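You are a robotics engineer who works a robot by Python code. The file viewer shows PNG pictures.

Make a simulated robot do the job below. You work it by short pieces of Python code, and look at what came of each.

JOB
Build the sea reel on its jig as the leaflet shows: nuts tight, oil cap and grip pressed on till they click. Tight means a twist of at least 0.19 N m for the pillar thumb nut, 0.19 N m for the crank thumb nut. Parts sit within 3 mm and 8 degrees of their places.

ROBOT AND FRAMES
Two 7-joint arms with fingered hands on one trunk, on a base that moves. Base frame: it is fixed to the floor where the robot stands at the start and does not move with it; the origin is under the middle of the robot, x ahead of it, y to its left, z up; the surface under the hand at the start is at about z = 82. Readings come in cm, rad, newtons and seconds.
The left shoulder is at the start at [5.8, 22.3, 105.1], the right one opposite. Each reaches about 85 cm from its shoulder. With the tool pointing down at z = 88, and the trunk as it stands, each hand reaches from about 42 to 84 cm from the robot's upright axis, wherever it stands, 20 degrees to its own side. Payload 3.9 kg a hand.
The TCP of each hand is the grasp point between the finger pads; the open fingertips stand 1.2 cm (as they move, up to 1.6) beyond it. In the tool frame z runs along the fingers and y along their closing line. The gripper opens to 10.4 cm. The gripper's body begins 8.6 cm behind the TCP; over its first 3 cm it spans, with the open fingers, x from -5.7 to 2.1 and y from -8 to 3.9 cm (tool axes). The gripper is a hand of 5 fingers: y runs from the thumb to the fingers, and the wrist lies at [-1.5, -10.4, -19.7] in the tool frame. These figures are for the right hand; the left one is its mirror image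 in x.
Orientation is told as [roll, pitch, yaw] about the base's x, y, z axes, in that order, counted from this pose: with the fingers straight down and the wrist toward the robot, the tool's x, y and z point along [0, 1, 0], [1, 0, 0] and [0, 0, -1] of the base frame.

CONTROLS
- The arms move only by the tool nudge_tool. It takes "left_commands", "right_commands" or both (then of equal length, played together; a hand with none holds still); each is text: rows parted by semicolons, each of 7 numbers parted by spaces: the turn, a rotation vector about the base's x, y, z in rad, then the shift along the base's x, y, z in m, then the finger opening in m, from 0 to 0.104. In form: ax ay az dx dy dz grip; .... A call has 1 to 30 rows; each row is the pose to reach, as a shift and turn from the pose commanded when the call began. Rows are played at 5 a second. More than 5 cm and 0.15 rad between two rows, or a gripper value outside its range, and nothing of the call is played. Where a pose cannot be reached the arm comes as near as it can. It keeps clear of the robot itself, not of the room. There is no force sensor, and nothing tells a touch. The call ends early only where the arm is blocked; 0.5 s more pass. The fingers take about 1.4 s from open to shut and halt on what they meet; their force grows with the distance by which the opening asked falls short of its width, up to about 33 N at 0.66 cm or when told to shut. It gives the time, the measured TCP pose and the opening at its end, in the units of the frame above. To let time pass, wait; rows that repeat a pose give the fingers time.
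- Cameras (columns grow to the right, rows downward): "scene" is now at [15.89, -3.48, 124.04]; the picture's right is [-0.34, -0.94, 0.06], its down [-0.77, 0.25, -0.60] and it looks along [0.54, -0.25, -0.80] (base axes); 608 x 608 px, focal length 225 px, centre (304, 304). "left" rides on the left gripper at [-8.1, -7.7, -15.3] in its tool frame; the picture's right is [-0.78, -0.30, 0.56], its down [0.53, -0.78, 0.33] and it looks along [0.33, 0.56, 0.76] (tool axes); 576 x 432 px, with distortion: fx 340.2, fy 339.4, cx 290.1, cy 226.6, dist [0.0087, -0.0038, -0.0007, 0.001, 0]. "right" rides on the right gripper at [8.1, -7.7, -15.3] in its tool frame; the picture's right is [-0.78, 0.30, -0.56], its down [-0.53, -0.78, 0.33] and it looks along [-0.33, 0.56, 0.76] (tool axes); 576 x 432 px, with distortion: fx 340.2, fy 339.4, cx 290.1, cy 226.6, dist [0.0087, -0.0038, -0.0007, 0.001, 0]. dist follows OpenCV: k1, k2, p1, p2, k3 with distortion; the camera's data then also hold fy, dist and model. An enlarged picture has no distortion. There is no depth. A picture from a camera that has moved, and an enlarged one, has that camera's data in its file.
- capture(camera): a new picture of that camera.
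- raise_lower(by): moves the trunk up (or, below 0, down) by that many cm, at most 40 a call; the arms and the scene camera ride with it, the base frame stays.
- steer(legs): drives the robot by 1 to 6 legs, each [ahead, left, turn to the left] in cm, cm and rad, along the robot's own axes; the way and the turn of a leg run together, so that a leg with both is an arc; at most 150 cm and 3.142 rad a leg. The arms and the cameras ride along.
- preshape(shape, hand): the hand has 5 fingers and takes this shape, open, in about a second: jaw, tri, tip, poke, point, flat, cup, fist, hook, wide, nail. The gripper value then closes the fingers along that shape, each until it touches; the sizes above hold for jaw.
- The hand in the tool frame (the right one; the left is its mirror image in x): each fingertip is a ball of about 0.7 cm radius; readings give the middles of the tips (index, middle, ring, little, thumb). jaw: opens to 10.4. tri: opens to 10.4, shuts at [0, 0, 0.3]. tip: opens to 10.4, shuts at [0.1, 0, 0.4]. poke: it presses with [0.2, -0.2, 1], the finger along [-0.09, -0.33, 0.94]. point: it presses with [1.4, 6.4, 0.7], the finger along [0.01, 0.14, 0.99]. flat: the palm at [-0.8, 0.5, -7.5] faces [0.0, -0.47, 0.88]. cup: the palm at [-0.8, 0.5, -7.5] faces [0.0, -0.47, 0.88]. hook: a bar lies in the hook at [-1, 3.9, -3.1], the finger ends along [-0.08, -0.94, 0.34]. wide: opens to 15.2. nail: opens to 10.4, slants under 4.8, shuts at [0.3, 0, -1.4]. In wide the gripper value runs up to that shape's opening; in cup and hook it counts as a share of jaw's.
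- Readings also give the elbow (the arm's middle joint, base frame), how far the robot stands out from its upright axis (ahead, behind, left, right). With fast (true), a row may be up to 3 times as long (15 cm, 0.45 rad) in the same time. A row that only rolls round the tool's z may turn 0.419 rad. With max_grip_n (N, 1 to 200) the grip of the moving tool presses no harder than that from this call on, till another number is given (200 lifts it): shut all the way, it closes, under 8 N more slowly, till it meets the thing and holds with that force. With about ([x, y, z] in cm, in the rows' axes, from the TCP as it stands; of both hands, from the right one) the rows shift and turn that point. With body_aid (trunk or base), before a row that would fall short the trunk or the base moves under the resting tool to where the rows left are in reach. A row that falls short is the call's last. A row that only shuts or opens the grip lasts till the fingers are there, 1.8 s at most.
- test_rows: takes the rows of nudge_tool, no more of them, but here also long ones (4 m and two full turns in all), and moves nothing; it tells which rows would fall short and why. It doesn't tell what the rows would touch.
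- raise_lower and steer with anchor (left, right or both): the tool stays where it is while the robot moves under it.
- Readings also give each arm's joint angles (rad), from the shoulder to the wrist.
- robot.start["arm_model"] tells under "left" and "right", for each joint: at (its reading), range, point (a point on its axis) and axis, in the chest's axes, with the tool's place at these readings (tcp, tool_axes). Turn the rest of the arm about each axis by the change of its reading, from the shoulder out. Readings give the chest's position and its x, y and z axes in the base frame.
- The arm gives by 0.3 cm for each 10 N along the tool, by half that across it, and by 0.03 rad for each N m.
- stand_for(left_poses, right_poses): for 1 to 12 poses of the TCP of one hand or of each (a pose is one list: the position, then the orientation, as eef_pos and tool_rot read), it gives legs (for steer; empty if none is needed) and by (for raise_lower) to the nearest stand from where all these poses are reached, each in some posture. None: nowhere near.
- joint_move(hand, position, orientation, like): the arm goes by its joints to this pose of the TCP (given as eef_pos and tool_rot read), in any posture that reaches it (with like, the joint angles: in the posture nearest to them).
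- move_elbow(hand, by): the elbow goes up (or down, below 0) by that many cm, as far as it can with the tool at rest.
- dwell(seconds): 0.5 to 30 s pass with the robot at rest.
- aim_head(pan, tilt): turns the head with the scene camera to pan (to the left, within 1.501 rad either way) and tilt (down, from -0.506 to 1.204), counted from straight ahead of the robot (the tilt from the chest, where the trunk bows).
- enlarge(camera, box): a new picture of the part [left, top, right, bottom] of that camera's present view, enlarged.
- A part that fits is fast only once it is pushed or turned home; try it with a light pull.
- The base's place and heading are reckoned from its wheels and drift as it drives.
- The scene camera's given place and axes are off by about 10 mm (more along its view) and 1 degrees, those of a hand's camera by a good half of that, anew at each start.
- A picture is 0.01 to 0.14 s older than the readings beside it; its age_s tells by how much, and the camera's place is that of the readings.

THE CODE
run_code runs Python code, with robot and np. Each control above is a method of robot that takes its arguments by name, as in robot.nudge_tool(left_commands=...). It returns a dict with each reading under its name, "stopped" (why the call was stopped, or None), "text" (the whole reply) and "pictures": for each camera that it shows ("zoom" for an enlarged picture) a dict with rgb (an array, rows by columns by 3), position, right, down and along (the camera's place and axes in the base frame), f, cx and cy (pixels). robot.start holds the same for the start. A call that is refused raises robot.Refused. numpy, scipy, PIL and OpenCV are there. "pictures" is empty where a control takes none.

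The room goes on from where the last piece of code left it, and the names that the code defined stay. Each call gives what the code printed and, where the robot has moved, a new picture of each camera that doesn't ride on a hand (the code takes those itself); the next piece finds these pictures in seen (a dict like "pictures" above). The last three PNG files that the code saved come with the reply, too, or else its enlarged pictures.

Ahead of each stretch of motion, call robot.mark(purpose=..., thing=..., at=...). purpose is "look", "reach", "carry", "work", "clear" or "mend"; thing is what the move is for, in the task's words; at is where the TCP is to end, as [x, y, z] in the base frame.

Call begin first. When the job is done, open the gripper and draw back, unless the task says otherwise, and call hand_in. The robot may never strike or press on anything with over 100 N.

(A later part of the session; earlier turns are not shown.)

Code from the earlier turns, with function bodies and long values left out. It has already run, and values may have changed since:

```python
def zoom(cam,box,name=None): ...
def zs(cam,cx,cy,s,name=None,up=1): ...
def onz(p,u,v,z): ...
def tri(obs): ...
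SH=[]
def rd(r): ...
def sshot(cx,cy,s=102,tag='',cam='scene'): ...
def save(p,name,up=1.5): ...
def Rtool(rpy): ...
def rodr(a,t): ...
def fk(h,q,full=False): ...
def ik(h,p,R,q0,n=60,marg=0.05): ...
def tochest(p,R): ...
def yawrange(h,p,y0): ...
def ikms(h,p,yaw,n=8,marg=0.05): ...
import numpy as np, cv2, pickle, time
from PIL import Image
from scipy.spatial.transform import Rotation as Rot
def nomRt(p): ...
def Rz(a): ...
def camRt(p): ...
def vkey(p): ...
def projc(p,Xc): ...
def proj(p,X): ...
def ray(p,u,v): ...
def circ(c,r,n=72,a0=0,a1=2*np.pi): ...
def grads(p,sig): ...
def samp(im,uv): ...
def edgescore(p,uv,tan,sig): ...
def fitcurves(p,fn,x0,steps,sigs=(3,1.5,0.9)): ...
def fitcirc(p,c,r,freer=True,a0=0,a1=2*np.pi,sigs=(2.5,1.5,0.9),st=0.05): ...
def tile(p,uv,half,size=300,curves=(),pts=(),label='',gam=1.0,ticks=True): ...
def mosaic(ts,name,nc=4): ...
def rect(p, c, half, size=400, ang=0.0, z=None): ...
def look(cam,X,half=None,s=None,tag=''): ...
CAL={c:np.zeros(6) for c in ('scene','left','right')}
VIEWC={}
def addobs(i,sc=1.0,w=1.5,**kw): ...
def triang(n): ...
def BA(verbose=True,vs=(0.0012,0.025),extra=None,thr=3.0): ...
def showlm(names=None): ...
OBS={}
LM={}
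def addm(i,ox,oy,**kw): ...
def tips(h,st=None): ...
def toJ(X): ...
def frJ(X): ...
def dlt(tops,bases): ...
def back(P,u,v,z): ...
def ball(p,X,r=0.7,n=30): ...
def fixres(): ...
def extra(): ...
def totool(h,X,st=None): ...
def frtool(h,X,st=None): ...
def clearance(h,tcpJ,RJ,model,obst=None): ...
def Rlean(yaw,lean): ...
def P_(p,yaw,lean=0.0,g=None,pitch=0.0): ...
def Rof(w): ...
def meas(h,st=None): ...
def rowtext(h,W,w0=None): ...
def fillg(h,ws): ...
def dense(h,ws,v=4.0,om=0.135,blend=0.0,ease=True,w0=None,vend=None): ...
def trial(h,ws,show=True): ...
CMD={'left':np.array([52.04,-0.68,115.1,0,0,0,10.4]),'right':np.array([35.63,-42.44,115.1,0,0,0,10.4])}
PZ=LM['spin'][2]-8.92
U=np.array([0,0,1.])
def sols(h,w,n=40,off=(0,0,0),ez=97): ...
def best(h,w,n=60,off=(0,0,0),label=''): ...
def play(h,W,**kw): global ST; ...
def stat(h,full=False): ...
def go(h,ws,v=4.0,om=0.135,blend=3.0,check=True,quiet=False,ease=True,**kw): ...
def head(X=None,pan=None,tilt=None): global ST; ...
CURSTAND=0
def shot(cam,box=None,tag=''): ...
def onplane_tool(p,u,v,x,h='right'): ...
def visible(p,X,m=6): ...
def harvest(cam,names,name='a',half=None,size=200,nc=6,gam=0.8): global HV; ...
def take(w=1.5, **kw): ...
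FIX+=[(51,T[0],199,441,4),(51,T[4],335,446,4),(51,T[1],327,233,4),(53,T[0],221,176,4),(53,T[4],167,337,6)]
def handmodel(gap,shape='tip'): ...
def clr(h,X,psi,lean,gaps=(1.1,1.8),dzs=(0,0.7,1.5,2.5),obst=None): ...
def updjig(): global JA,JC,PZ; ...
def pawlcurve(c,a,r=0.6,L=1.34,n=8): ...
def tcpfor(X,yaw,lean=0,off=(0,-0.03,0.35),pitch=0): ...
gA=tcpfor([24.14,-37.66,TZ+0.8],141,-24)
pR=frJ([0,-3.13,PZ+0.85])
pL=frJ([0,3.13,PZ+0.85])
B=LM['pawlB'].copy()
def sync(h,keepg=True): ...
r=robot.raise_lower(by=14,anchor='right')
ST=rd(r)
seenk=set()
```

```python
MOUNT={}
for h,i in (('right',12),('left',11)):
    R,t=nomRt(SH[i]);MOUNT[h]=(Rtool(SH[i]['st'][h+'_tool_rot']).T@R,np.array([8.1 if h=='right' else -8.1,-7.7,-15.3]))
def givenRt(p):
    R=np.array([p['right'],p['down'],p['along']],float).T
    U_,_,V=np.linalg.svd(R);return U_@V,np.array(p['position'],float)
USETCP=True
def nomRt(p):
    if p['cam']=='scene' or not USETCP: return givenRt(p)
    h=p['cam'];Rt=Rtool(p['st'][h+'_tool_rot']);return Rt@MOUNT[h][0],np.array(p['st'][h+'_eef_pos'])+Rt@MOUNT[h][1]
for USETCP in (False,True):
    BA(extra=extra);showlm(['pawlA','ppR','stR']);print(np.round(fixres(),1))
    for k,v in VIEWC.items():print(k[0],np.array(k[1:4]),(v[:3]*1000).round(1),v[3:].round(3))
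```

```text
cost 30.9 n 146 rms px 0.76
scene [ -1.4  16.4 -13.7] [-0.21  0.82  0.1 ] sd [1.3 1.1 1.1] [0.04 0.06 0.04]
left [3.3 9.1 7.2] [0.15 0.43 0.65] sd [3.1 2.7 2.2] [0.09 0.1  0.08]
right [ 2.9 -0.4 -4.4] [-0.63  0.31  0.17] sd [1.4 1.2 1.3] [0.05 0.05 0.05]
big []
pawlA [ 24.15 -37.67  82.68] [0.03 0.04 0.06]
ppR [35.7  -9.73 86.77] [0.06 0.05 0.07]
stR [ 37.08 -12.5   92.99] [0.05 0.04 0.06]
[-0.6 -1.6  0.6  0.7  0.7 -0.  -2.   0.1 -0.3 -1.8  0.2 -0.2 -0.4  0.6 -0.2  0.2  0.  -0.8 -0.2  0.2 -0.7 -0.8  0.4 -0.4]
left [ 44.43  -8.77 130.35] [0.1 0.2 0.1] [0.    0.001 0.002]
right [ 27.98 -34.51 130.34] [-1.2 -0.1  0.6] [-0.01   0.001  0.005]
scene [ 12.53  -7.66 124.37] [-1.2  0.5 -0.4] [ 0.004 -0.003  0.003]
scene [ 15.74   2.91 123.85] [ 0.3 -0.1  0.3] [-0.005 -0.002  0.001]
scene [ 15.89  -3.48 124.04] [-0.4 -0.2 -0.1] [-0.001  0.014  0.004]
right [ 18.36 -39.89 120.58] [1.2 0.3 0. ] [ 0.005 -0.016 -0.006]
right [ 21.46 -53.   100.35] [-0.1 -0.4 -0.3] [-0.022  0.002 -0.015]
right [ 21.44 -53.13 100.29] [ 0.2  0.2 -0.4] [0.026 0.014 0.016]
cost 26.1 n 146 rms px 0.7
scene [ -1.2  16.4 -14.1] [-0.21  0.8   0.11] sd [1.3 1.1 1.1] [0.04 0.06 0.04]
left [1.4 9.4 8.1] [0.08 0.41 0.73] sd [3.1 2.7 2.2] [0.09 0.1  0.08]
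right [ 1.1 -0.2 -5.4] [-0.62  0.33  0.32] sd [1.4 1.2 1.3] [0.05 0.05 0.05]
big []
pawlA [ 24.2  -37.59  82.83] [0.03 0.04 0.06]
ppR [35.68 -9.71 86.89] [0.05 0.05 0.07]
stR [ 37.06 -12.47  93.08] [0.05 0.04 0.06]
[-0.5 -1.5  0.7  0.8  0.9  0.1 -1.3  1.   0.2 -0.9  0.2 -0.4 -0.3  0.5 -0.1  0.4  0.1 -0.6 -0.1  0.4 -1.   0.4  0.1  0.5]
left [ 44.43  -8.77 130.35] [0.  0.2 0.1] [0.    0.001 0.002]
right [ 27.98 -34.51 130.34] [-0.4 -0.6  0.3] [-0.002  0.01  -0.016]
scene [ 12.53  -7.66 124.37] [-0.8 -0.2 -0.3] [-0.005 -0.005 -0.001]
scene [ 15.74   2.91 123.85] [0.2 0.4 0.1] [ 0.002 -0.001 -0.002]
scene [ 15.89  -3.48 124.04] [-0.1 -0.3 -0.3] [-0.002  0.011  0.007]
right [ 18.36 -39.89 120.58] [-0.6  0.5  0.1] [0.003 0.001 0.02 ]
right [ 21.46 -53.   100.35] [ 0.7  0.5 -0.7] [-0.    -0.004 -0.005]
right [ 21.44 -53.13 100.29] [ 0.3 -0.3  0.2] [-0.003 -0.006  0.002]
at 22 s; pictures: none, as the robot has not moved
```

```python
updjig();TZ=82.0
def comp(h,w):
    # command that should give the measured pose w, allowing for the present static error
    w=np.array(w,float);e=np.clip((meas(h)-CMD[h])[:6],[-.2]*3+[-.6]*3,[.2]*3+[.6]*3);w[:6]-=e;return w
A=LM['pawlA'].copy();gA=tcpfor([A[0],A[1],TZ+0.8],141,-24);print(gA)
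go('right',[comp('right',P_(gA+1.0*U,141,-24,2.5))]+[comp('right',P_(gA,141,-24,2.5))],v=2.0,blend=0)
def hv(h,half=2.2,X=None,curves=(),name='a',size=800,gam=0.8,balls=(0,4)):
    X=frtool(h,[0,0,0.35]) if X is None else X;p=look(h,X,half=half);T=tips(h)
    im=tile(p,(288,217),288,size,curves=list(curves)+([np.vstack([ball(p,T[j],0.8 if j==4 else 0.7) for j in balls])] if balls else []),gam=gam);k=int(size*70/576);im=im[k:size-k]
    if name:Image.fromarray(im).save(name+'.png')
    print('shot',p['id']);return p
p=hv('right',curves=[pawlcurve(A,np.radians(24.2),0.75,1.38)]);print(tips('right')[[0,4]],totool('right',A))
```

```text
jig [36.448 -6.697] -14.02036703347701 85.8070125652317
[ 24.09  -37.682  83.12 ]
right t 23.1 at [ 24.01 -37.7   83.24 141.29 -23.72   0.06   2.19] err [-0.14  0.03  0.19  0.12  0.33 -0.11] q [-0.38  1.15  0.17  1.83  1.85 -1.62 -2.48] elbow [ -2. -52. 108.]
   tips [[0.07, 1.94, 0.44], [-0.83, -0.44, -4.73], [-2.48, -0.65, -5.55], [-3.54, -0.87, -6.25], [-0.02, -2.01, 0.28]] chest [-2.25, -0.22, 120.09]
shot 73
[[ 22.567 -36.399  82.807]
 [ 25.661 -38.855  82.994]] [-0.025 -0.082  0.455]
at 23 s; pictures: scene, a.png
```

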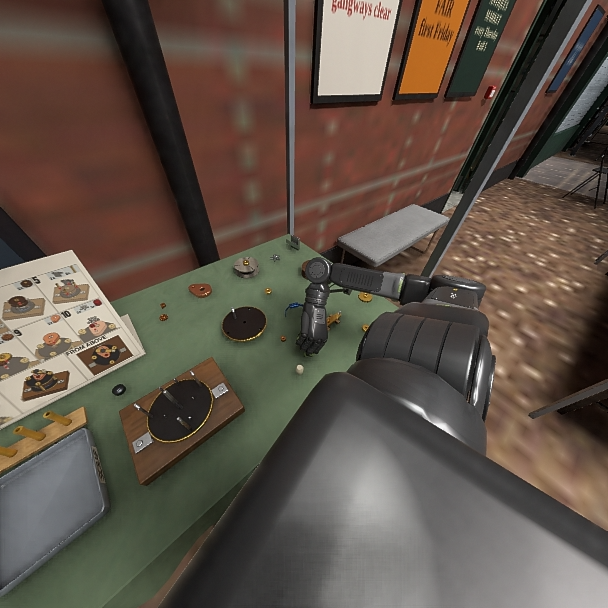

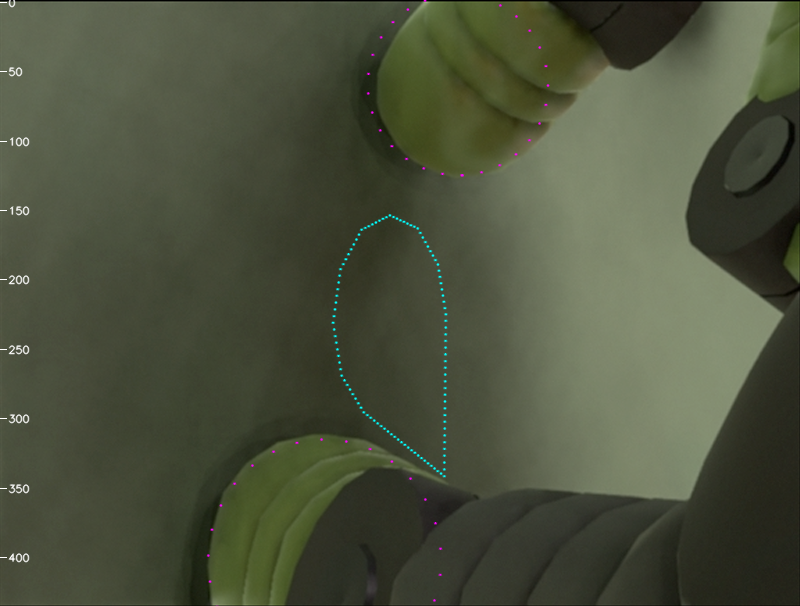

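```python
pa=sshot(295,340,102);save(pa,'a');pb=shot('right');save(pb,'b');print(onz(pa,304-12*6,304,82.8))
print(r.keys())
```

```text
[ 31.043 -36.068  82.8  ]
dict_keys(['stopped', 'text', 'time_s', 'left_eef_pos', 'left_tool_rot', 'left_finger_gap', 'left_shape', 'left_fingertips', 'left_joint angles', 'left_elbow', 'right_eef_pos', 'right_tool_rot', 'right_finger_gap', 'right_shape', 'right_fingertips', 'right_joint angles', 'right_elbow', 'trunk travel left (down, up)', 'robot x, y, heading', 'stands out', 'chest position', 'chest axes', 'head pan, tilt', 'pictures'])
at 23 s; pictures: a.png, b.png
```

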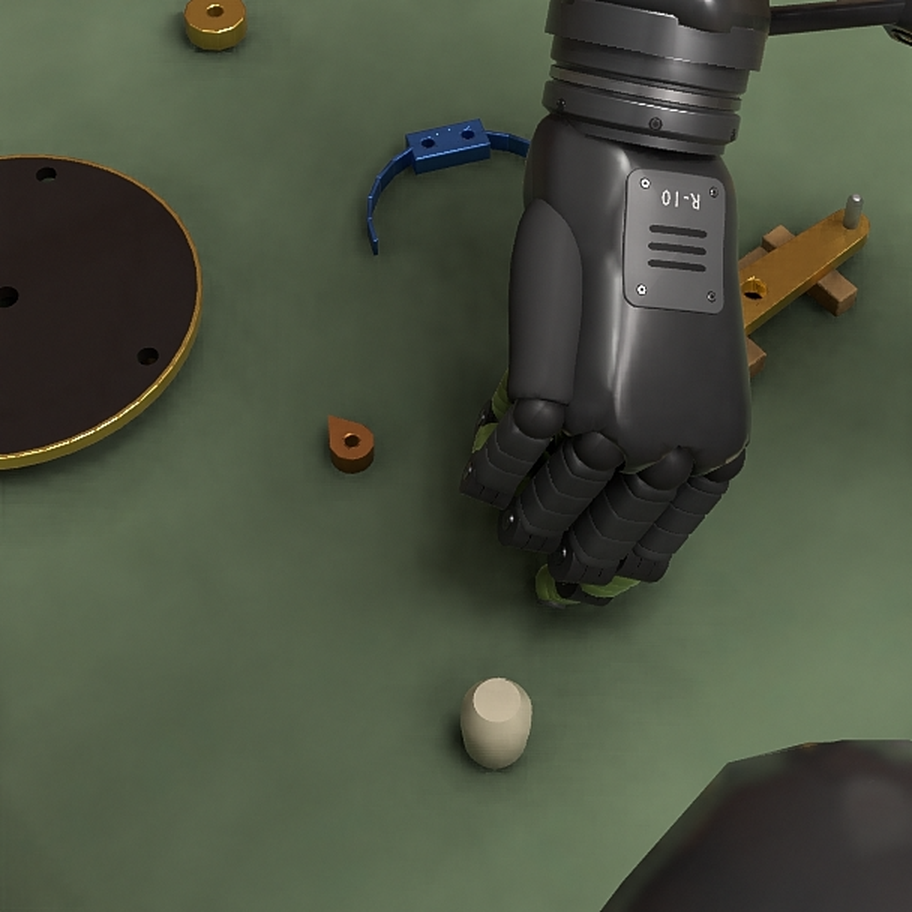

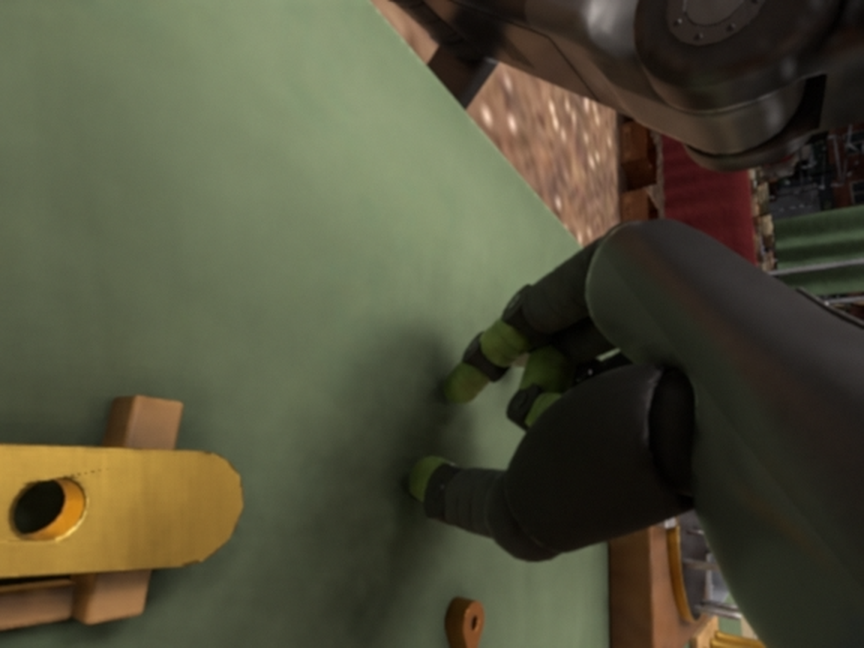

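```python
for k in [k for k in OBS if k[1] in('pawlA','pawlAt')]: pass
def fitpawl(p,c,a,z,sigs=(3,1.5,0.9)):
    x,s=fitcurves(p,lambda x:[pawlcurve([x[0],x[1],z],x[2],0.755,1.38),circ([x[0],x[1],z],0.21,24)],[c[0],c[1],a],[.04,.04,.05],sigs);return np.array([x[0],x[1],z]),x[2],s
c0=onz(pa,351/1.5,440/1.5,82.8);t0=onz(pa,330/1.5,417/1.5,82.8);a0=np.arctan2(*(t0-c0)[[1,0]]);print(c0,np.degrees(a0))
pc=look('right',c0,half=0.1)
c1,a1,s=fitpawl(pa,c0,a0,82.8,(1.5,0.9));print(c1,np.degrees(a1),s)
mosaic([tile(pa,proj(pa,c1),40,500,curves=[pawlcurve(c1,a1,.755,1.38,2)]),tile(pc,proj(pc,c1),160,500,curves=[pawlcurve(c1,a1,.755,1.38)])],'a')
```

```text
[ 31.372 -36.63   82.8  ] -14.45867010681742
[ 31.354 -36.617  82.8  ] -14.495964395317992 4.985993216935936
at 23 s; pictures: a.png
```

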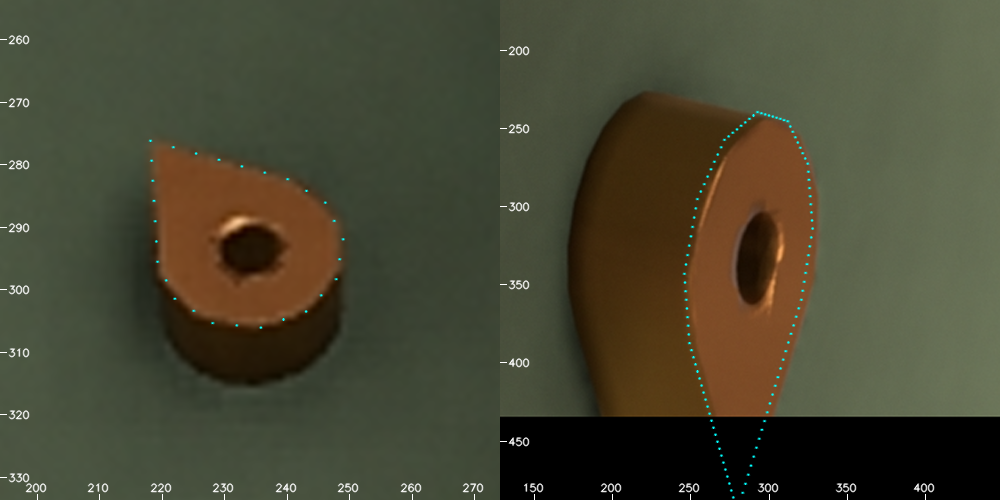

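```python
A=c1.copy();gA=tcpfor([A[0],A[1],TZ+0.8],102.5,-24);print(gA)
robot.mark(purpose='mend',thing='pawl',at=list(gA))
go('right',[P_(CMD['right'][:3]+[0.5,0,3.2],138,-24,2.8),P_(gA+[-0.5,0,3.4],105,-24,3.2),P_(gA+1.8*U,102.5,-24,3.2)],v=2.5,blend=1.5)
p=hv('right',X=A,curves=[pawlcurve(A,a1,0.755,1.38)],half=3);c2,a2,s=fitpawl(p,A,a1,82.8);print(c2,np.degrees(a2),s)
```

```text
[ 31.208 -36.618  83.12 ]
right t 25.1 at [ 31.04 -36.65  85.11 102.56 -24.24  -0.17   2.93] err [-0.17 -0.03  0.19  0.06 -0.24 -0.17] q [-0.42  1.05  0.3   1.92  1.78 -1.27 -1.89] elbow [ -3. -51. 105.]
   tips [[-0.12, 2.32, 0.44], [-0.83, -0.44, -4.73], [-2.48, -0.65, -5.55], [-3.54, -0.87, -6.25], [0.01, -2.26, 0.27]] chest [-2.24, -0.22, 120.1]
shot 77
[ 32.176 -37.132  82.8  ] -50.641047776116594 2.040751938612416
at 25 s; pictures: scene, a.png
```

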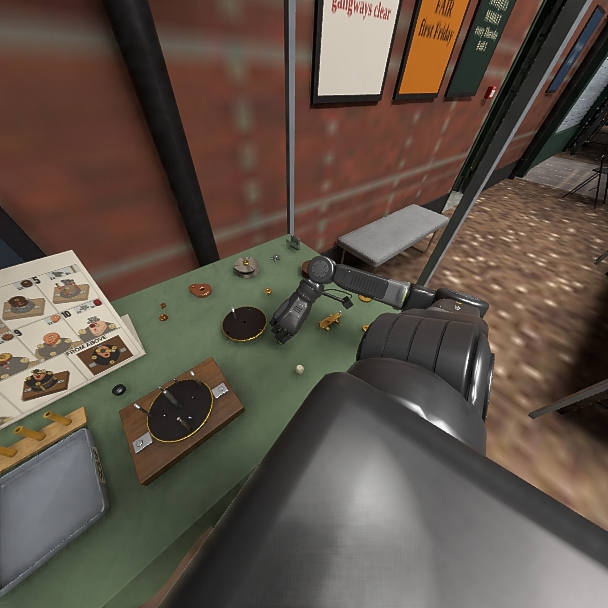

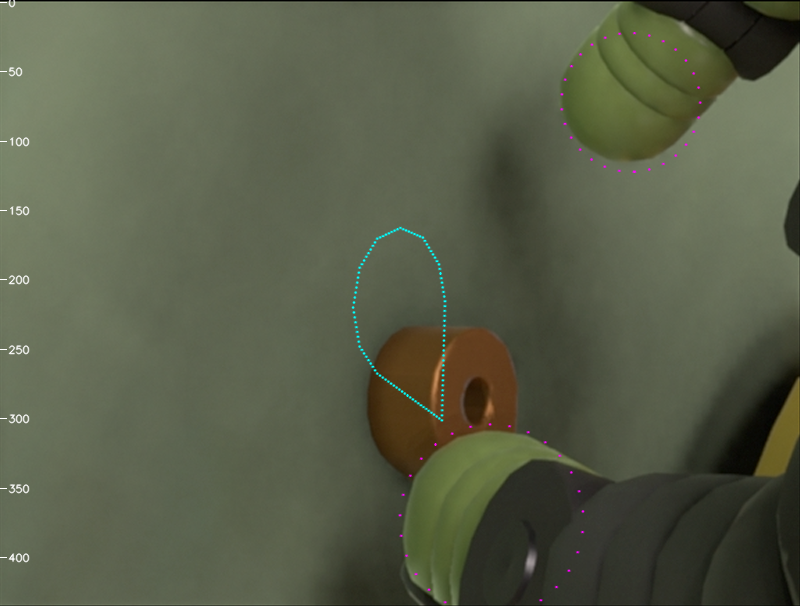

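```python
p1=look('right',A+[1,-1,0],half=2.5);time.sleep(1.0);p2=look('right',A+[1,-1,0],half=2.5);pa=look('scene',A,half=1);pb=shot('right')
mosaic([p1['rgb'],p2['rgb'],tile(pa,proj(pa,A),120,576,curves=[pawlcurve(A,a1,.755,1.38,2)],gam=0.7),pb['rgb']],'a',2)
print(onz(p,476*576/800,289,82.8))
```

```text
[ 33.038 -36.442  82.8  ]
at 25 s; pictures: a.png
```

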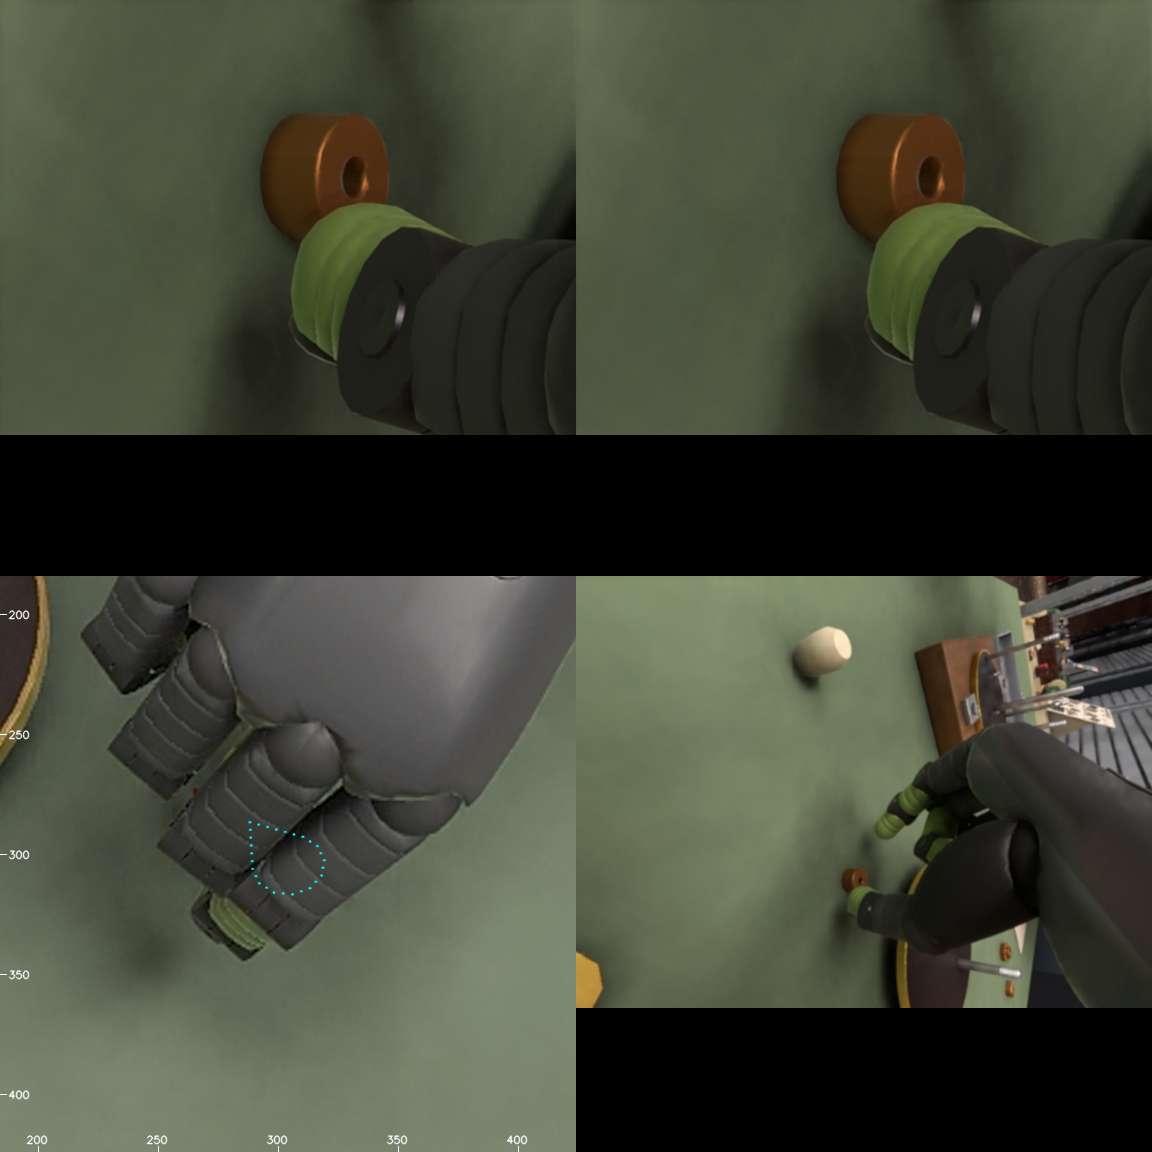

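```python
c0=onz(p1,353,178,82.8);print(c0)
res=[]
for a0 in np.radians(np.arange(-60,31,15)):
    def fn(x):
        P=pawlcurve([x[0],x[1],82.8],x[2],.755,1.38);Q=pawlcurve([x[0],x[1],82.0],x[2],.755,1.38)
        return [P,Q,circ([x[0],x[1],82.8],.21,24)]
    x,s=fitcurves(p1,fn,[c0[0],c0[1],a0],[.02,.02,.05],(1.5,.9));res.append((s,x));print(x,np.degrees(x[2]),s)
print(onz(pa,265,275,82.8),np.degrees(np.arctan2(*(onz(pa,265,275,82.8)-c0)[[1,0]])))
x=max(res,key=lambda r:r[0])[1];p3=look('right',c0,half=0.1)
save(tile(p3,proj(p3,c0),150,800,curves=fn(x),gam=0.7),'a',1)
```

```text
[ 33.03  -36.439  82.8  ]
[ 32.965 -36.441  -1.131] -64.82514812393578 2.329277217948772
[ 33.019 -36.396  -0.824] -47.20342712257525 2.2364865745246316
[ 33.02  -36.395  -0.82 ] -46.99196255011403 2.236427405194896
[ 33.02  -36.398  -0.82 ] -47.009100157146584 2.2352239814394923
[ 32.965 -36.463   0.255] 14.618116878634677 2.4250877378370093
[ 33.022 -36.409   0.235] 13.456829912359114 2.224249523992368
[ 32.955 -36.468   0.552] 31.637461515044322 2.548018797564674
[ 34.087 -36.809  82.8  ] -19.30654691582145
at 25 s; pictures: a.png
```

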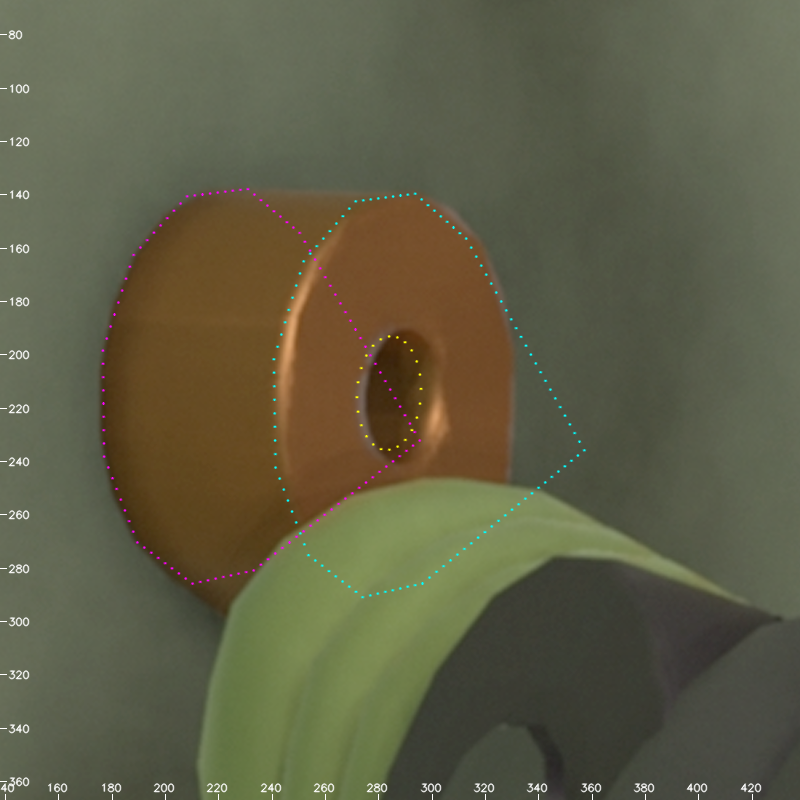

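```python
A=c0.copy();gA=tcpfor([A[0],A[1],TZ+0.8],95,-24)
robot.mark(purpose='mend',thing='pawl',at=list(gA))
go('right',[comp('right',P_(gA+1.3*U,95,-24,3.2))],v=0.8)
p=look('right',A,half=0.1);c2,a2,s=fitpawl(p,A,np.radians(-23),82.82,(2,1.5,.9));print(c2,np.degrees(a2),s)
save(tile(p,proj(p,A),170,700,curves=[pawlcurve(c2,a2,.755,1.38),pawlcurve(c2-0.8*U,a2,.755,1.38)],gam=0.7),'a',1)
```

```text
right t 26.4 at [ 32.92 -36.24  84.44  94.88 -23.72  -0.06   2.93] err [-0.13  0.15  0.21 -0.06  0.04 -0.23] q [-0.37  1.04  0.24  1.92  1.71 -1.18 -1.75] elbow [ -3. -51. 105.]
   tips [[-0.12, 2.32, 0.44], [-0.83, -0.44, -4.73], [-2.48, -0.65, -5.55], [-3.54, -0.87, -6.25], [0.01, -2.26, 0.27]] chest [-2.24, -0.21, 120.1]
[ 33.049 -36.336  82.82 ] -17.49806641647377 3.0022633863084924
at 26 s; pictures: scene, a.png
```

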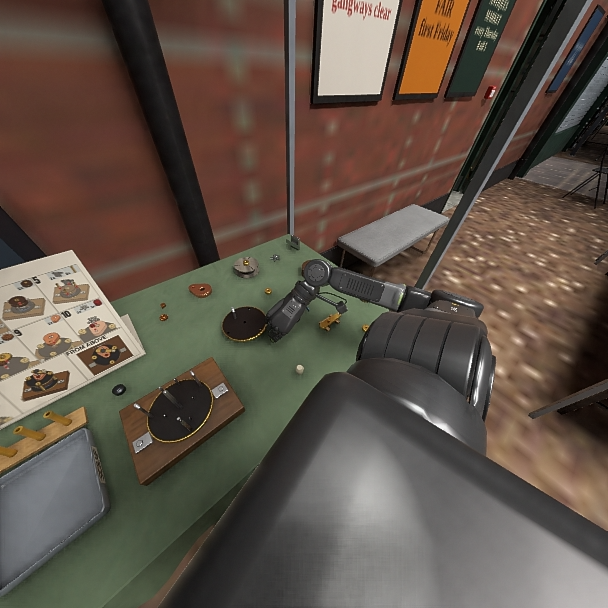

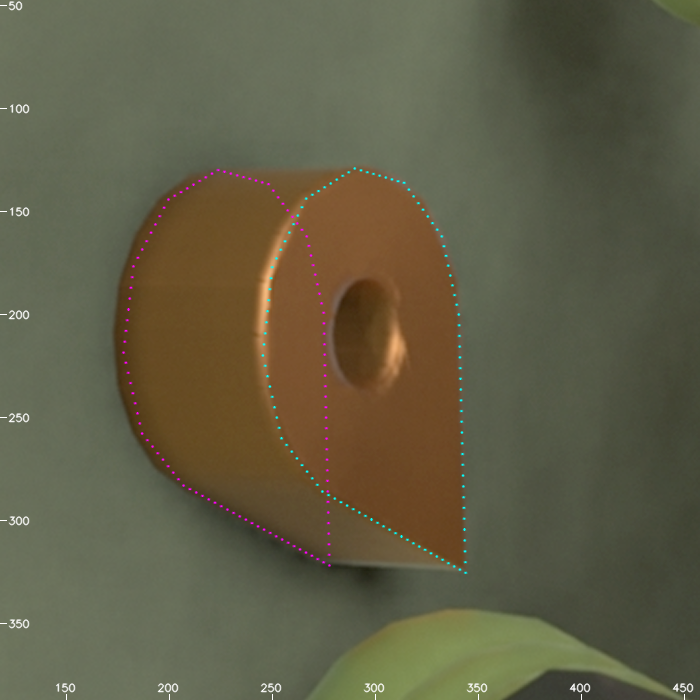

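```python
def shot(cam,box=None,tag=''):
    if box is None: r=robot.capture(camera=cam); p=r['pictures'][cam]
    else: r=robot.enlarge(camera=cam,box=[float(b) for b in box]); p=r['pictures']['zoom']
    p=dict(p); p['cam']=cam; p['tag']=tag; p['box']=box; p['st']=dict(ST); p['id']=len(SH); p['stand']=CURSTAND; p['cmd']={h:CMD[h].copy() for h in CMD}; SH.append(p)
    return p
A=c2.copy();gA=tcpfor([A[0],A[1],TZ+0.76],98,-24,off=(-0.03,0,0.35))
go('right',[comp('right',P_(gA,98,-24,3.2))],v=0.45)
p=look('right',A,half=2.4);c3,a3,s=fitpawl(p,A,a2,82.82,(2,1.5,.9));print(c3,np.degrees(a3),s,totool('right',c3));T=tips('right');print(T[[0,4]])
save(tile(p,(288,217),230,700,curves=[pawlcurve(c3,a3,.755,1.38),ball(p,T[0]),ball(p,T[4],.8)],gam=0.7),'a',1)
```

```text
right t 27.5 at [ 32.94 -36.39  83.39  97.86 -23.89   0.23   2.95] err [-0.07  0.12  0.52 -0.2   0.15  0.  ] q [-0.34  1.03  0.2   1.88  1.72 -1.2  -1.83] elbow [ -2. -51. 104.]
   tips [[-0.12, 2.32, 0.44], [-0.83, -0.44, -4.73], [-2.48, -0.65, -5.55], [-3.54, -0.87, -6.25], [-0.02, -2.43, 0.31]] chest [-2.25, -0.19, 120.11]
[ 33.247 -36.226  82.82 ] -17.597071215506343 3.019968470609417 [-0.068  0.123  0.653]
[[ 32.908 -34.054  83.027]
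 [ 33.415 -38.779  83.124]]
at 28 s; pictures: scene, a.png
```

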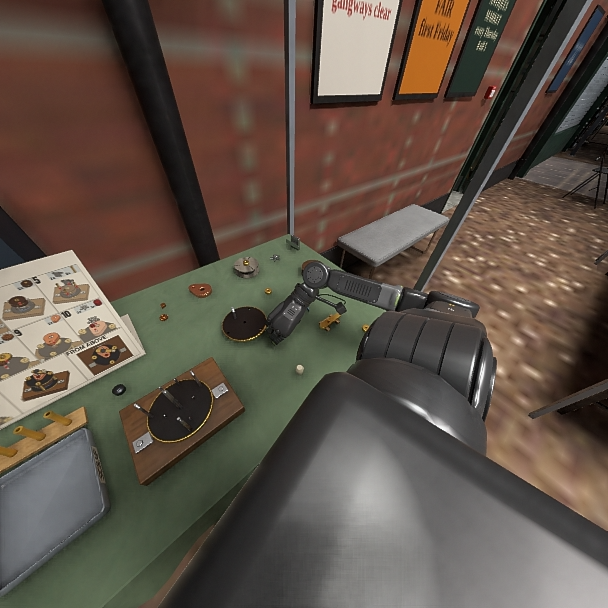

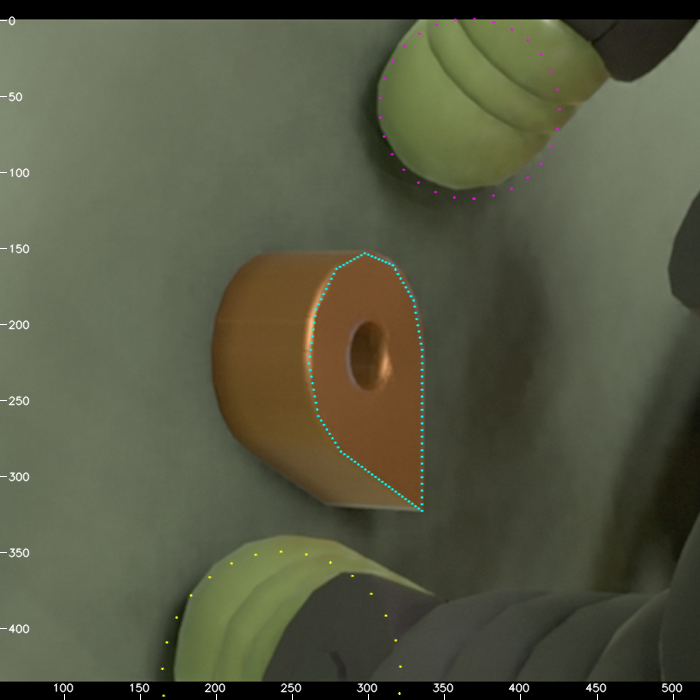

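```python
def camTCP(p):
    h=p['cam'];R,t=givenRt(p);Rt=R@MOUNT[h][0].T;return t-Rt@MOUNT[h][1],Rt
for i in (12,52,63,71,73,77,78,82,83,84):
    p=SH[i]
    if p['cam']!='right':continue
    t,Rt=camTCP(p);print(i,p['st']['right_eef_pos'],(t-p['st']['right_eef_pos']).round(2),(Rot.from_matrix(Rt@Rtool(p['st']['right_tool_rot']).T).as_rotvec()*1000).round(1))
for USETCP in (False,True):
    print(onz(p1,353,178,82.82),fitpawl(SH[83],A,a2,82.82)[0],fitpawl(SH[84],A,a2,82.82)[0])
def fkpos(st,h='right'):
    p,R=fk(h,st[h+'_joint angles']);C=np.array(st['chest axes']).T;return np.array(st['chest position'])+C@p
for i in (12,52,63,71,73,77,83,84):print(i,(fkpos(SH[i]['st'])-SH[i]['st']['right_eef_pos']).round(2))
```

```text
12 [35.64, -42.45, 115.09] [-0.01 -0.16 -0.08] [0. 0. 0.]
52 [31.34, -40.67, 107.05] [ 0.09 -0.17 -0.16] [-3.1  0.9 -2.7]
63 [24.13, -37.57, 89.78] [-0.04  0.01 -0.09] [ 0.  -2.6 -1.1]
71 [24.15, -37.6, 89.78] [-0.05 -0.1  -0.16] [ 0.1 -1.3 -2.4]
73 [24.01, -37.7, 83.24] [-0.02 -0.06 -0.04] [ 2.1 -5.3  0.8]
77 [31.04, -36.65, 85.11] [ 0.09 -0.03 -0.19] [-4.4 -0.9 -0.8]
78 [31.04, -36.65, 85.11] [ 0.09 -0.03 -0.19] [-4.4 -0.9 -0.8]
82 [31.04, -36.65, 85.11] [ 0.09 -0.03 -0.19] [-4.4 -0.9 -0.8]
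83 [32.92, -36.24, 84.44] [ 0.09 -0.22 -0.11] [-2.1  0.6 -2.4]
84 [32.94, -36.39, 83.39] [ 0.1  -0.09 -0.29] [ 0.5 -2.9 -1.7]
[ 32.889 -36.664  82.82 ] [ 32.985 -36.651  82.82 ] [ 33.009 -36.563  82.82 ]
[ 33.008 -36.457  82.82 ] [ 33.048 -36.336  82.82 ] [ 33.247 -36.226  82.82 ]
12 [-0.12  0.16  0.26]
52 [-0.05  0.19  0.2 ]
63 [-0.08  0.3   0.24]
71 [-0.31  0.15  0.16]
73 [-0.05  0.15  0.14]
77 [0.06 0.18 0.08]
83 [0.03 0.13 0.09]
84 [-0.01  0.1  -0.01]
at 28 s; pictures: none, as the robot has not moved
```

```python
def nomRt(p):
    R,t=givenRt(p)
    if p['cam']=='scene': return R,t
    k=(vkey(p),tuple(p['st'][p['cam']+'_eef_pos']))
    if k not in NC:
        h=p['cam'];Rt=Rtool(p['st'][h+'_tool_rot']);R2=Rt@MOUNT[h][0];t2=np.array(p['st'][h+'_eef_pos'])+Rt@MOUNT[h][1]
        NC[k]=(Rot.from_rotvec(0.5*Rot.from_matrix(R2@R.T).as_rotvec()).as_matrix()@R,(t+t2)/2)
    return NC[k]
NC={}
def toolRt(p):
    # tool pose that goes with the picture p of a hand camera (so camera-to-tool is exact)
    h=p['cam'];R,t=camRt(p);c=CAL[h];R=R@Rot.from_rotvec(c[:3]).as_matrix().T;t=t-R@c[3:6];Rt=R@MOUNT[h][0].T;return Rt,t-Rt@MOUNT[h][1]
def p2tool(p,X): R,t=toolRt(p);return (np.array(X)-t)@R
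def tool2p(p,X): R,t=toolRt(p);return np.array(X,float)@R.T+t
# fingertip observations of the hand cameras are kept in the tool frame
FIXT=[(i,totool(SH[i]['cam'],X,SH[i]['st']),u,v,s) for i,X,u,v,s in FIX if SH[i]['cam']!='scene'];FIX=[f for f in FIX if SH[f[0]]['cam']=='scene']
def fixres():
    r=[]
    for i,X,u,v,s in FIX: r+=list((proj(SH[i],X)-[u,v])/(s*1.3))
    for i,X,u,v,s in FIXT: r+=list((proj(SH[i],tool2p(SH[i],X))-[u,v])/s)
    return r
_BA=BA
def BA(**k): return _BA(vs=(0.0014,0.045),extra=extra,**k)
BA();showlm(['pawlA','ppR','stR']);updjig()
def grip(h,g,n=None,dz=0.0,rows=1):
    w=CMD[h].copy();w[2]+=dz;w[6]=g;kw={} if n is None else dict(max_grip_n=n)
    W=[w]*rows
    if dz: w1=w.copy();w1[6]=CMD[h][6];W=[w1]+W
    play(h,W,**kw);stat(h,True)
grip('right',0,8,dz=0.12)
p=hv('right',name='a',size=600)
def up(h,dz,v=0.8,**k): w=CMD[h].copy();w[2]+=dz;return go(h,[w],v=v,**k)
```

```text
cost 23.2 n 146 rms px 0.67
scene [ -1.2  16.5 -14. ] [-0.2   0.81  0.11] sd [1.4 1.4 1.4] [0.05 0.07 0.06]
left [2.5 9.5 7.3] [0.09 0.42 0.69] sd [3.6 3.2 2.4] [0.09 0.1  0.09]
right [ 2.3 -0.  -4.5] [-0.65  0.37  0.26] sd [1.6 1.4 1.5] [0.05 0.05 0.06]
big []
pawlA [ 24.2  -37.65  82.75] [0.04 0.05 0.07]
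ppR [35.71 -9.73 86.81] [0.06 0.06 0.08]
stR [ 37.09 -12.5   93.02] [0.06 0.05 0.06]
jig [36.481 -6.712] -14.026403360412663 85.74515248560212
right t 28.4 at [ 32.79 -36.51  83.37  97.86 -23.89   0.17   1.21] err [-0.22 -0.    0.38 -0.2   0.15 -0.06] q [-0.34  1.04  0.2   1.88  1.72 -1.2  -1.83] elbow [ -2. -51. 104.]
   tips [[0.03, 1.58, 0.48], [-0.83, -0.44, -4.73], [-2.48, -0.65, -5.55], [-3.54, -0.87, -6.25], [-0.01, -1.54, 0.34]] chest [-2.24, -0.19, 120.1]
shot 85
at 28 s; pictures: scene, a.png
```

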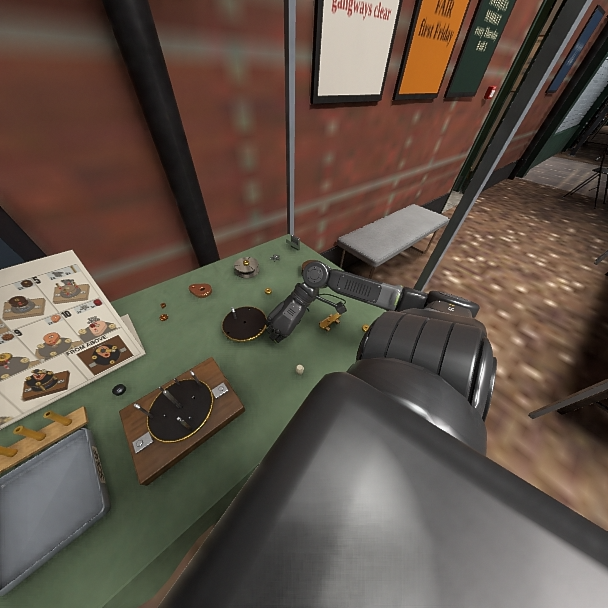

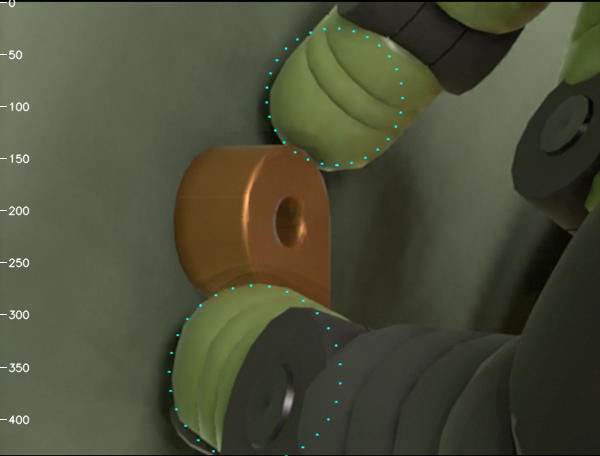

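```python
pg=SH[85]
robot.mark(purpose='carry',thing='pawl',at=list(pR))
up('right',2.5)
p=hv('right',name='a',size=600)
```

```text
right t 30.0 at [ 32.84 -36.56  85.73  97.8  -23.78   0.23   0.01] err [-0.17 -0.05  0.24 -0.25  0.27  0.  ] q [-0.36  1.06  0.27  1.92  1.74 -1.23 -1.78] elbow [ -2. -51. 105.]
   tips [[0.13, 0.48, 0.4], [-0.83, -0.44, -4.73], [-2.54, -0.7, -5.62], [-3.54, -0.87, -6.25], [-0.02, -0.72, 0.26]] chest [-2.23, -0.21, 120.1]
shot 86
at 30 s; pictures: scene, a.png
```

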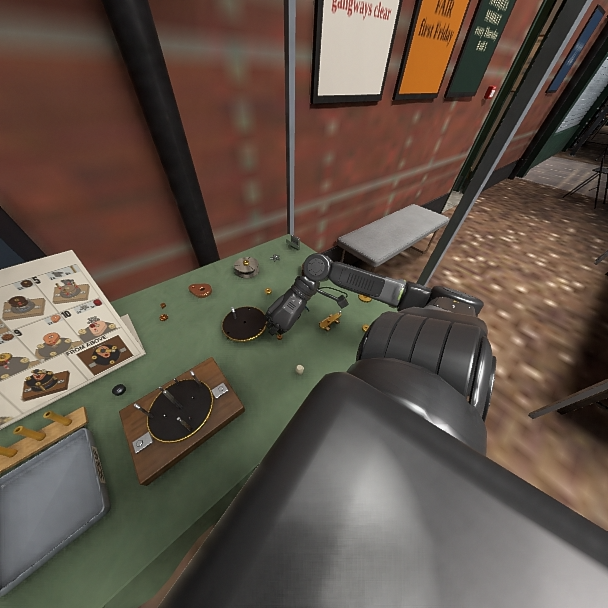

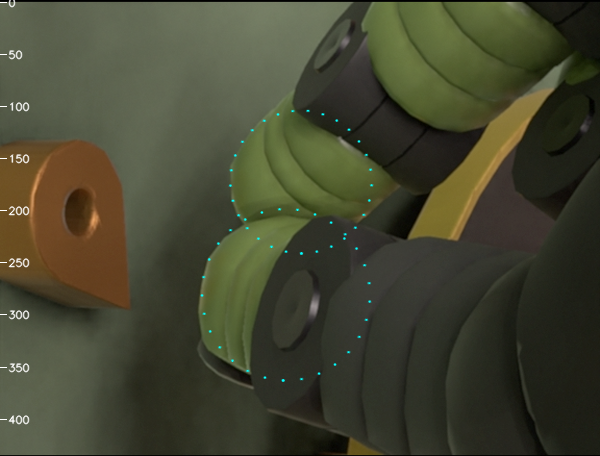

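```python
p=look('right',A,half=0.1);c4,a4,s=fitpawl(p,A,a2,82.8);print(c4,np.degrees(a4),s)
robot.mark(purpose='mend',thing='pawl',at=list(gA))
r=robot.preshape(shape='nail',hand='right');ST=rd(r);CMD['right'][6]=10.4;stat('right',True)
grip('right',2.6,rows=2)
p=hv('right',X=frtool('right',[0,0,-1.5]),half=3.2,name='a',size=1000,gam=0.6)
```

```text
[ 33.109 -36.607  82.8  ] 9.174298768887724 1.3628764345808222
right t 30.9 at [ 32.85 -36.56  85.71  97.8  -23.78   0.23   9.2 ] err [-0.16 -0.05  0.22 -0.25  0.27  0.  ] q [-0.36  1.06  0.27  1.92  1.74 -1.23 -1.78] elbow [ -2. -51. 105.]
   tips [[0.0, 5.78, 0.29], [-0.83, -0.44, -4.73], [-2.5, -0.75, -5.56], [-3.69, -0.8, -6.17], [0.06, -5.53, 0.31]] chest [-2.23, -0.21, 120.1]
right t 32.9 at [ 32.84 -36.55  85.71  97.8  -23.78   0.23   2.63] err [-0.17 -0.04  0.22 -0.25  0.27  0.  ] q [-0.36  1.06  0.27  1.92  1.74 -1.23 -1.78] elbow [ -2. -51. 105.]
   tips [[0.23, 1.92, -1.41], [-0.83, -0.44, -4.73], [-2.45, -0.72, -5.63], [-3.5, -0.81, -6.27], [0.13, -2.08, -1.49]] chest [-2.23, -0.21, 120.1]
shot 88
at 33 s; pictures: scene, a.png
```

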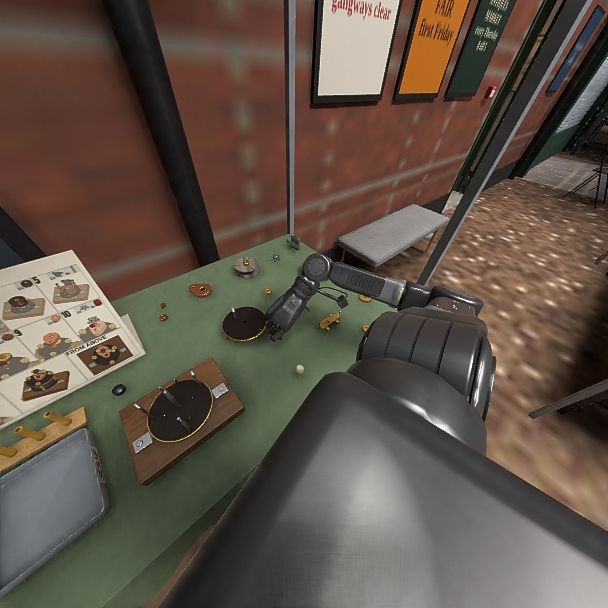

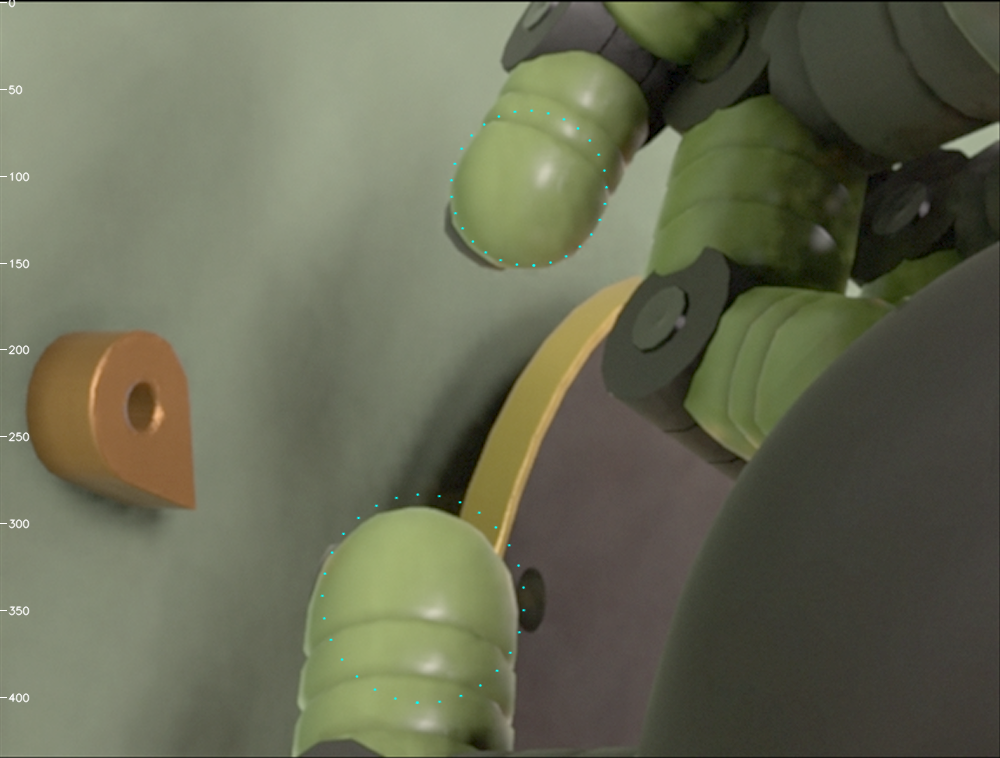

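```python
p=SH[88];c0=onz(p,143*.576,232,82.8);p=look('right',c0,half=0.1)
c4,a4,s=fitpawl(p,c0,np.radians(-17),82.8);print(c0,c4,np.degrees(a4),s)
def fn(x): return [pawlcurve(x[:3],x[3],.755,1.38),circ(x[:3],.21,24)]
r=robot.preshape(shape='tip',hand='right');ST=rd(r);CMD['right'][6]=10.4
A=c4.copy();gA=tcpfor([A[0],A[1],TZ+0.76],98,-24,off=(0.03,0,0.4));print(gA)
w=P_(gA-[-0.16,-0.04,0.22],98,-24,2.7)
go('right',[P_(w[:3]+2.0*U,98,-24,2.7)],max_grip_n=200)
go('right',[w],v=0.6)
p=look('right',A,half=2.4);c3,a3,s=fitpawl(p,A,a4,82.8,(2,1.5,.9));print(c3,np.degrees(a3),s,p2tool(p,c3),toolRt(p)[1]);T=tips('right');print(T[[0,4]])
save(tile(p,(288,217),230,600,curves=[pawlcurve(c3,a3,.755,1.38)],gam=0.7),'a',1)
```

```text
[ 32.714 -36.558  82.8  ] [ 32.681 -36.589  82.8  ] -9.68660294775354 3.0847910587501586
[ 32.547 -36.608  83.138]
right t 36.3 at [ 32.59 -36.47  85.14  97.8  -23.78   0.23   2.56] err [-0.12  0.1   0.22 -0.2   0.22  0.23] q [-0.38  1.05  0.26  1.92  1.74 -1.22 -1.8 ] elbow [ -3. -51. 105.]
   tips [[-0.01, 1.88, 0.41], [-0.83, -0.44, -4.73], [-2.53, -0.68, -5.59], [-3.7, -0.8, -6.23], [-0.09, -2.1, 0.3]] chest [-2.23, -0.21, 120.1]
right t 37.8 at [ 32.52 -36.55  83.31  97.8  -23.89   0.23   2.71] err [-0.19  0.02  0.39 -0.2   0.11  0.23] q [-0.36  1.03  0.22  1.88  1.72 -1.2  -1.83] elbow [ -3. -51. 104.]
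   tips [[-0.01, 2.0, 0.46], [-0.83, -0.44, -4.73], [-2.53, -0.68, -5.59], [-3.7, -0.8, -6.23], [-0.06, -2.22, 0.3]] chest [-2.27, -0.19, 120.11]
[ 32.863 -36.488  82.8  ] -10.239419195607127 3.116268158967426 [-0.064  0.048  0.548] [ 32.59  -36.571  83.275]
[[ 32.442 -34.544  82.885]
 [ 32.996 -38.726  83.069]]
at 38 s; pictures: scene, a.png
```

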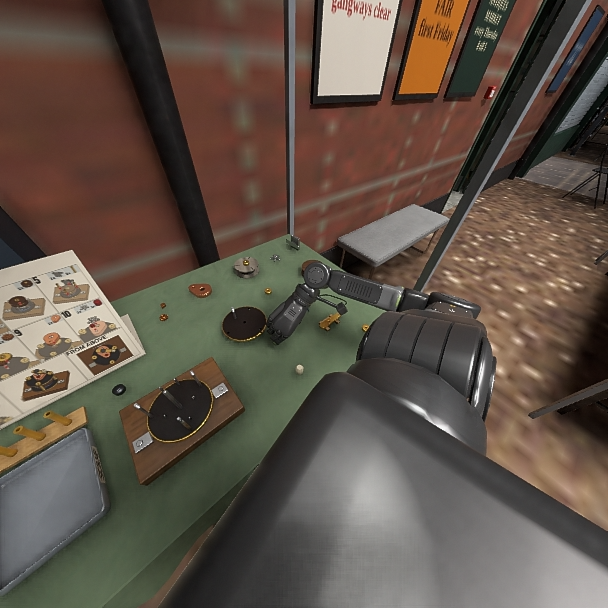

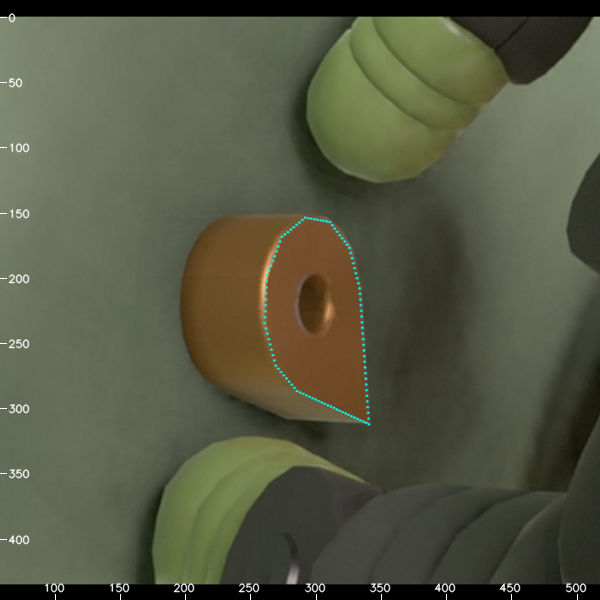

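```python
def realdrop(p0,p1,X0,X1):
    # X0, X1: the same resting point fitted in two pictures on the same assumed plane; gives how far the camera really sank
    R0,t0=camRt(p0);R1,t1=camRt(p1);d0=(X0-t0)/np.hypot(*(X0-t0)[:2]);d1=(X1-t1)@R1@R0.T;d1/=np.hypot(*d1[:2]);return (d1[2]-d0[2])*np.hypot(*(X0-t0)[:2])
p0=p;X0=c3
up('right',-0.4,v=0.2)
p=look('right',A,half=2.4);c5,a5,s=fitpawl(p,c3,a3,82.8,(2,1.5,.9));print(c5,np.degrees(a5),s,p2tool(p,c5),toolRt(p)[1],'sank',realdrop(p0,p,X0,c5))
save(tile(p,(288,217),230,600,curves=[pawlcurve(c5,a5,.755,1.38)],gam=0.7),'a',1)
```

```text
right t 38.7 at [ 32.47 -36.59  83.3   97.86 -24.18   0.06   2.59] err [-0.24 -0.02  0.78 -0.14 -0.18  0.06] q [-0.36  1.03  0.22  1.88  1.72 -1.2  -1.84] elbow [ -2. -50. 104.]
   tips [[-0.01, 2.0, 0.46], [-0.83, -0.44, -4.73], [-2.53, -0.68, -5.59], [-3.7, -0.8, -6.23], [-0.06, -2.22, 0.3]] chest [-2.45, -0.13, 120.28]
[ 32.762 -36.509  82.8  ] -10.121142995839106 3.2067798070750015 [-0.052  0.038  0.464] [ 32.532 -36.578  83.202] sank 0.044036616174634745
at 39 s; pictures: scene, a.png
```

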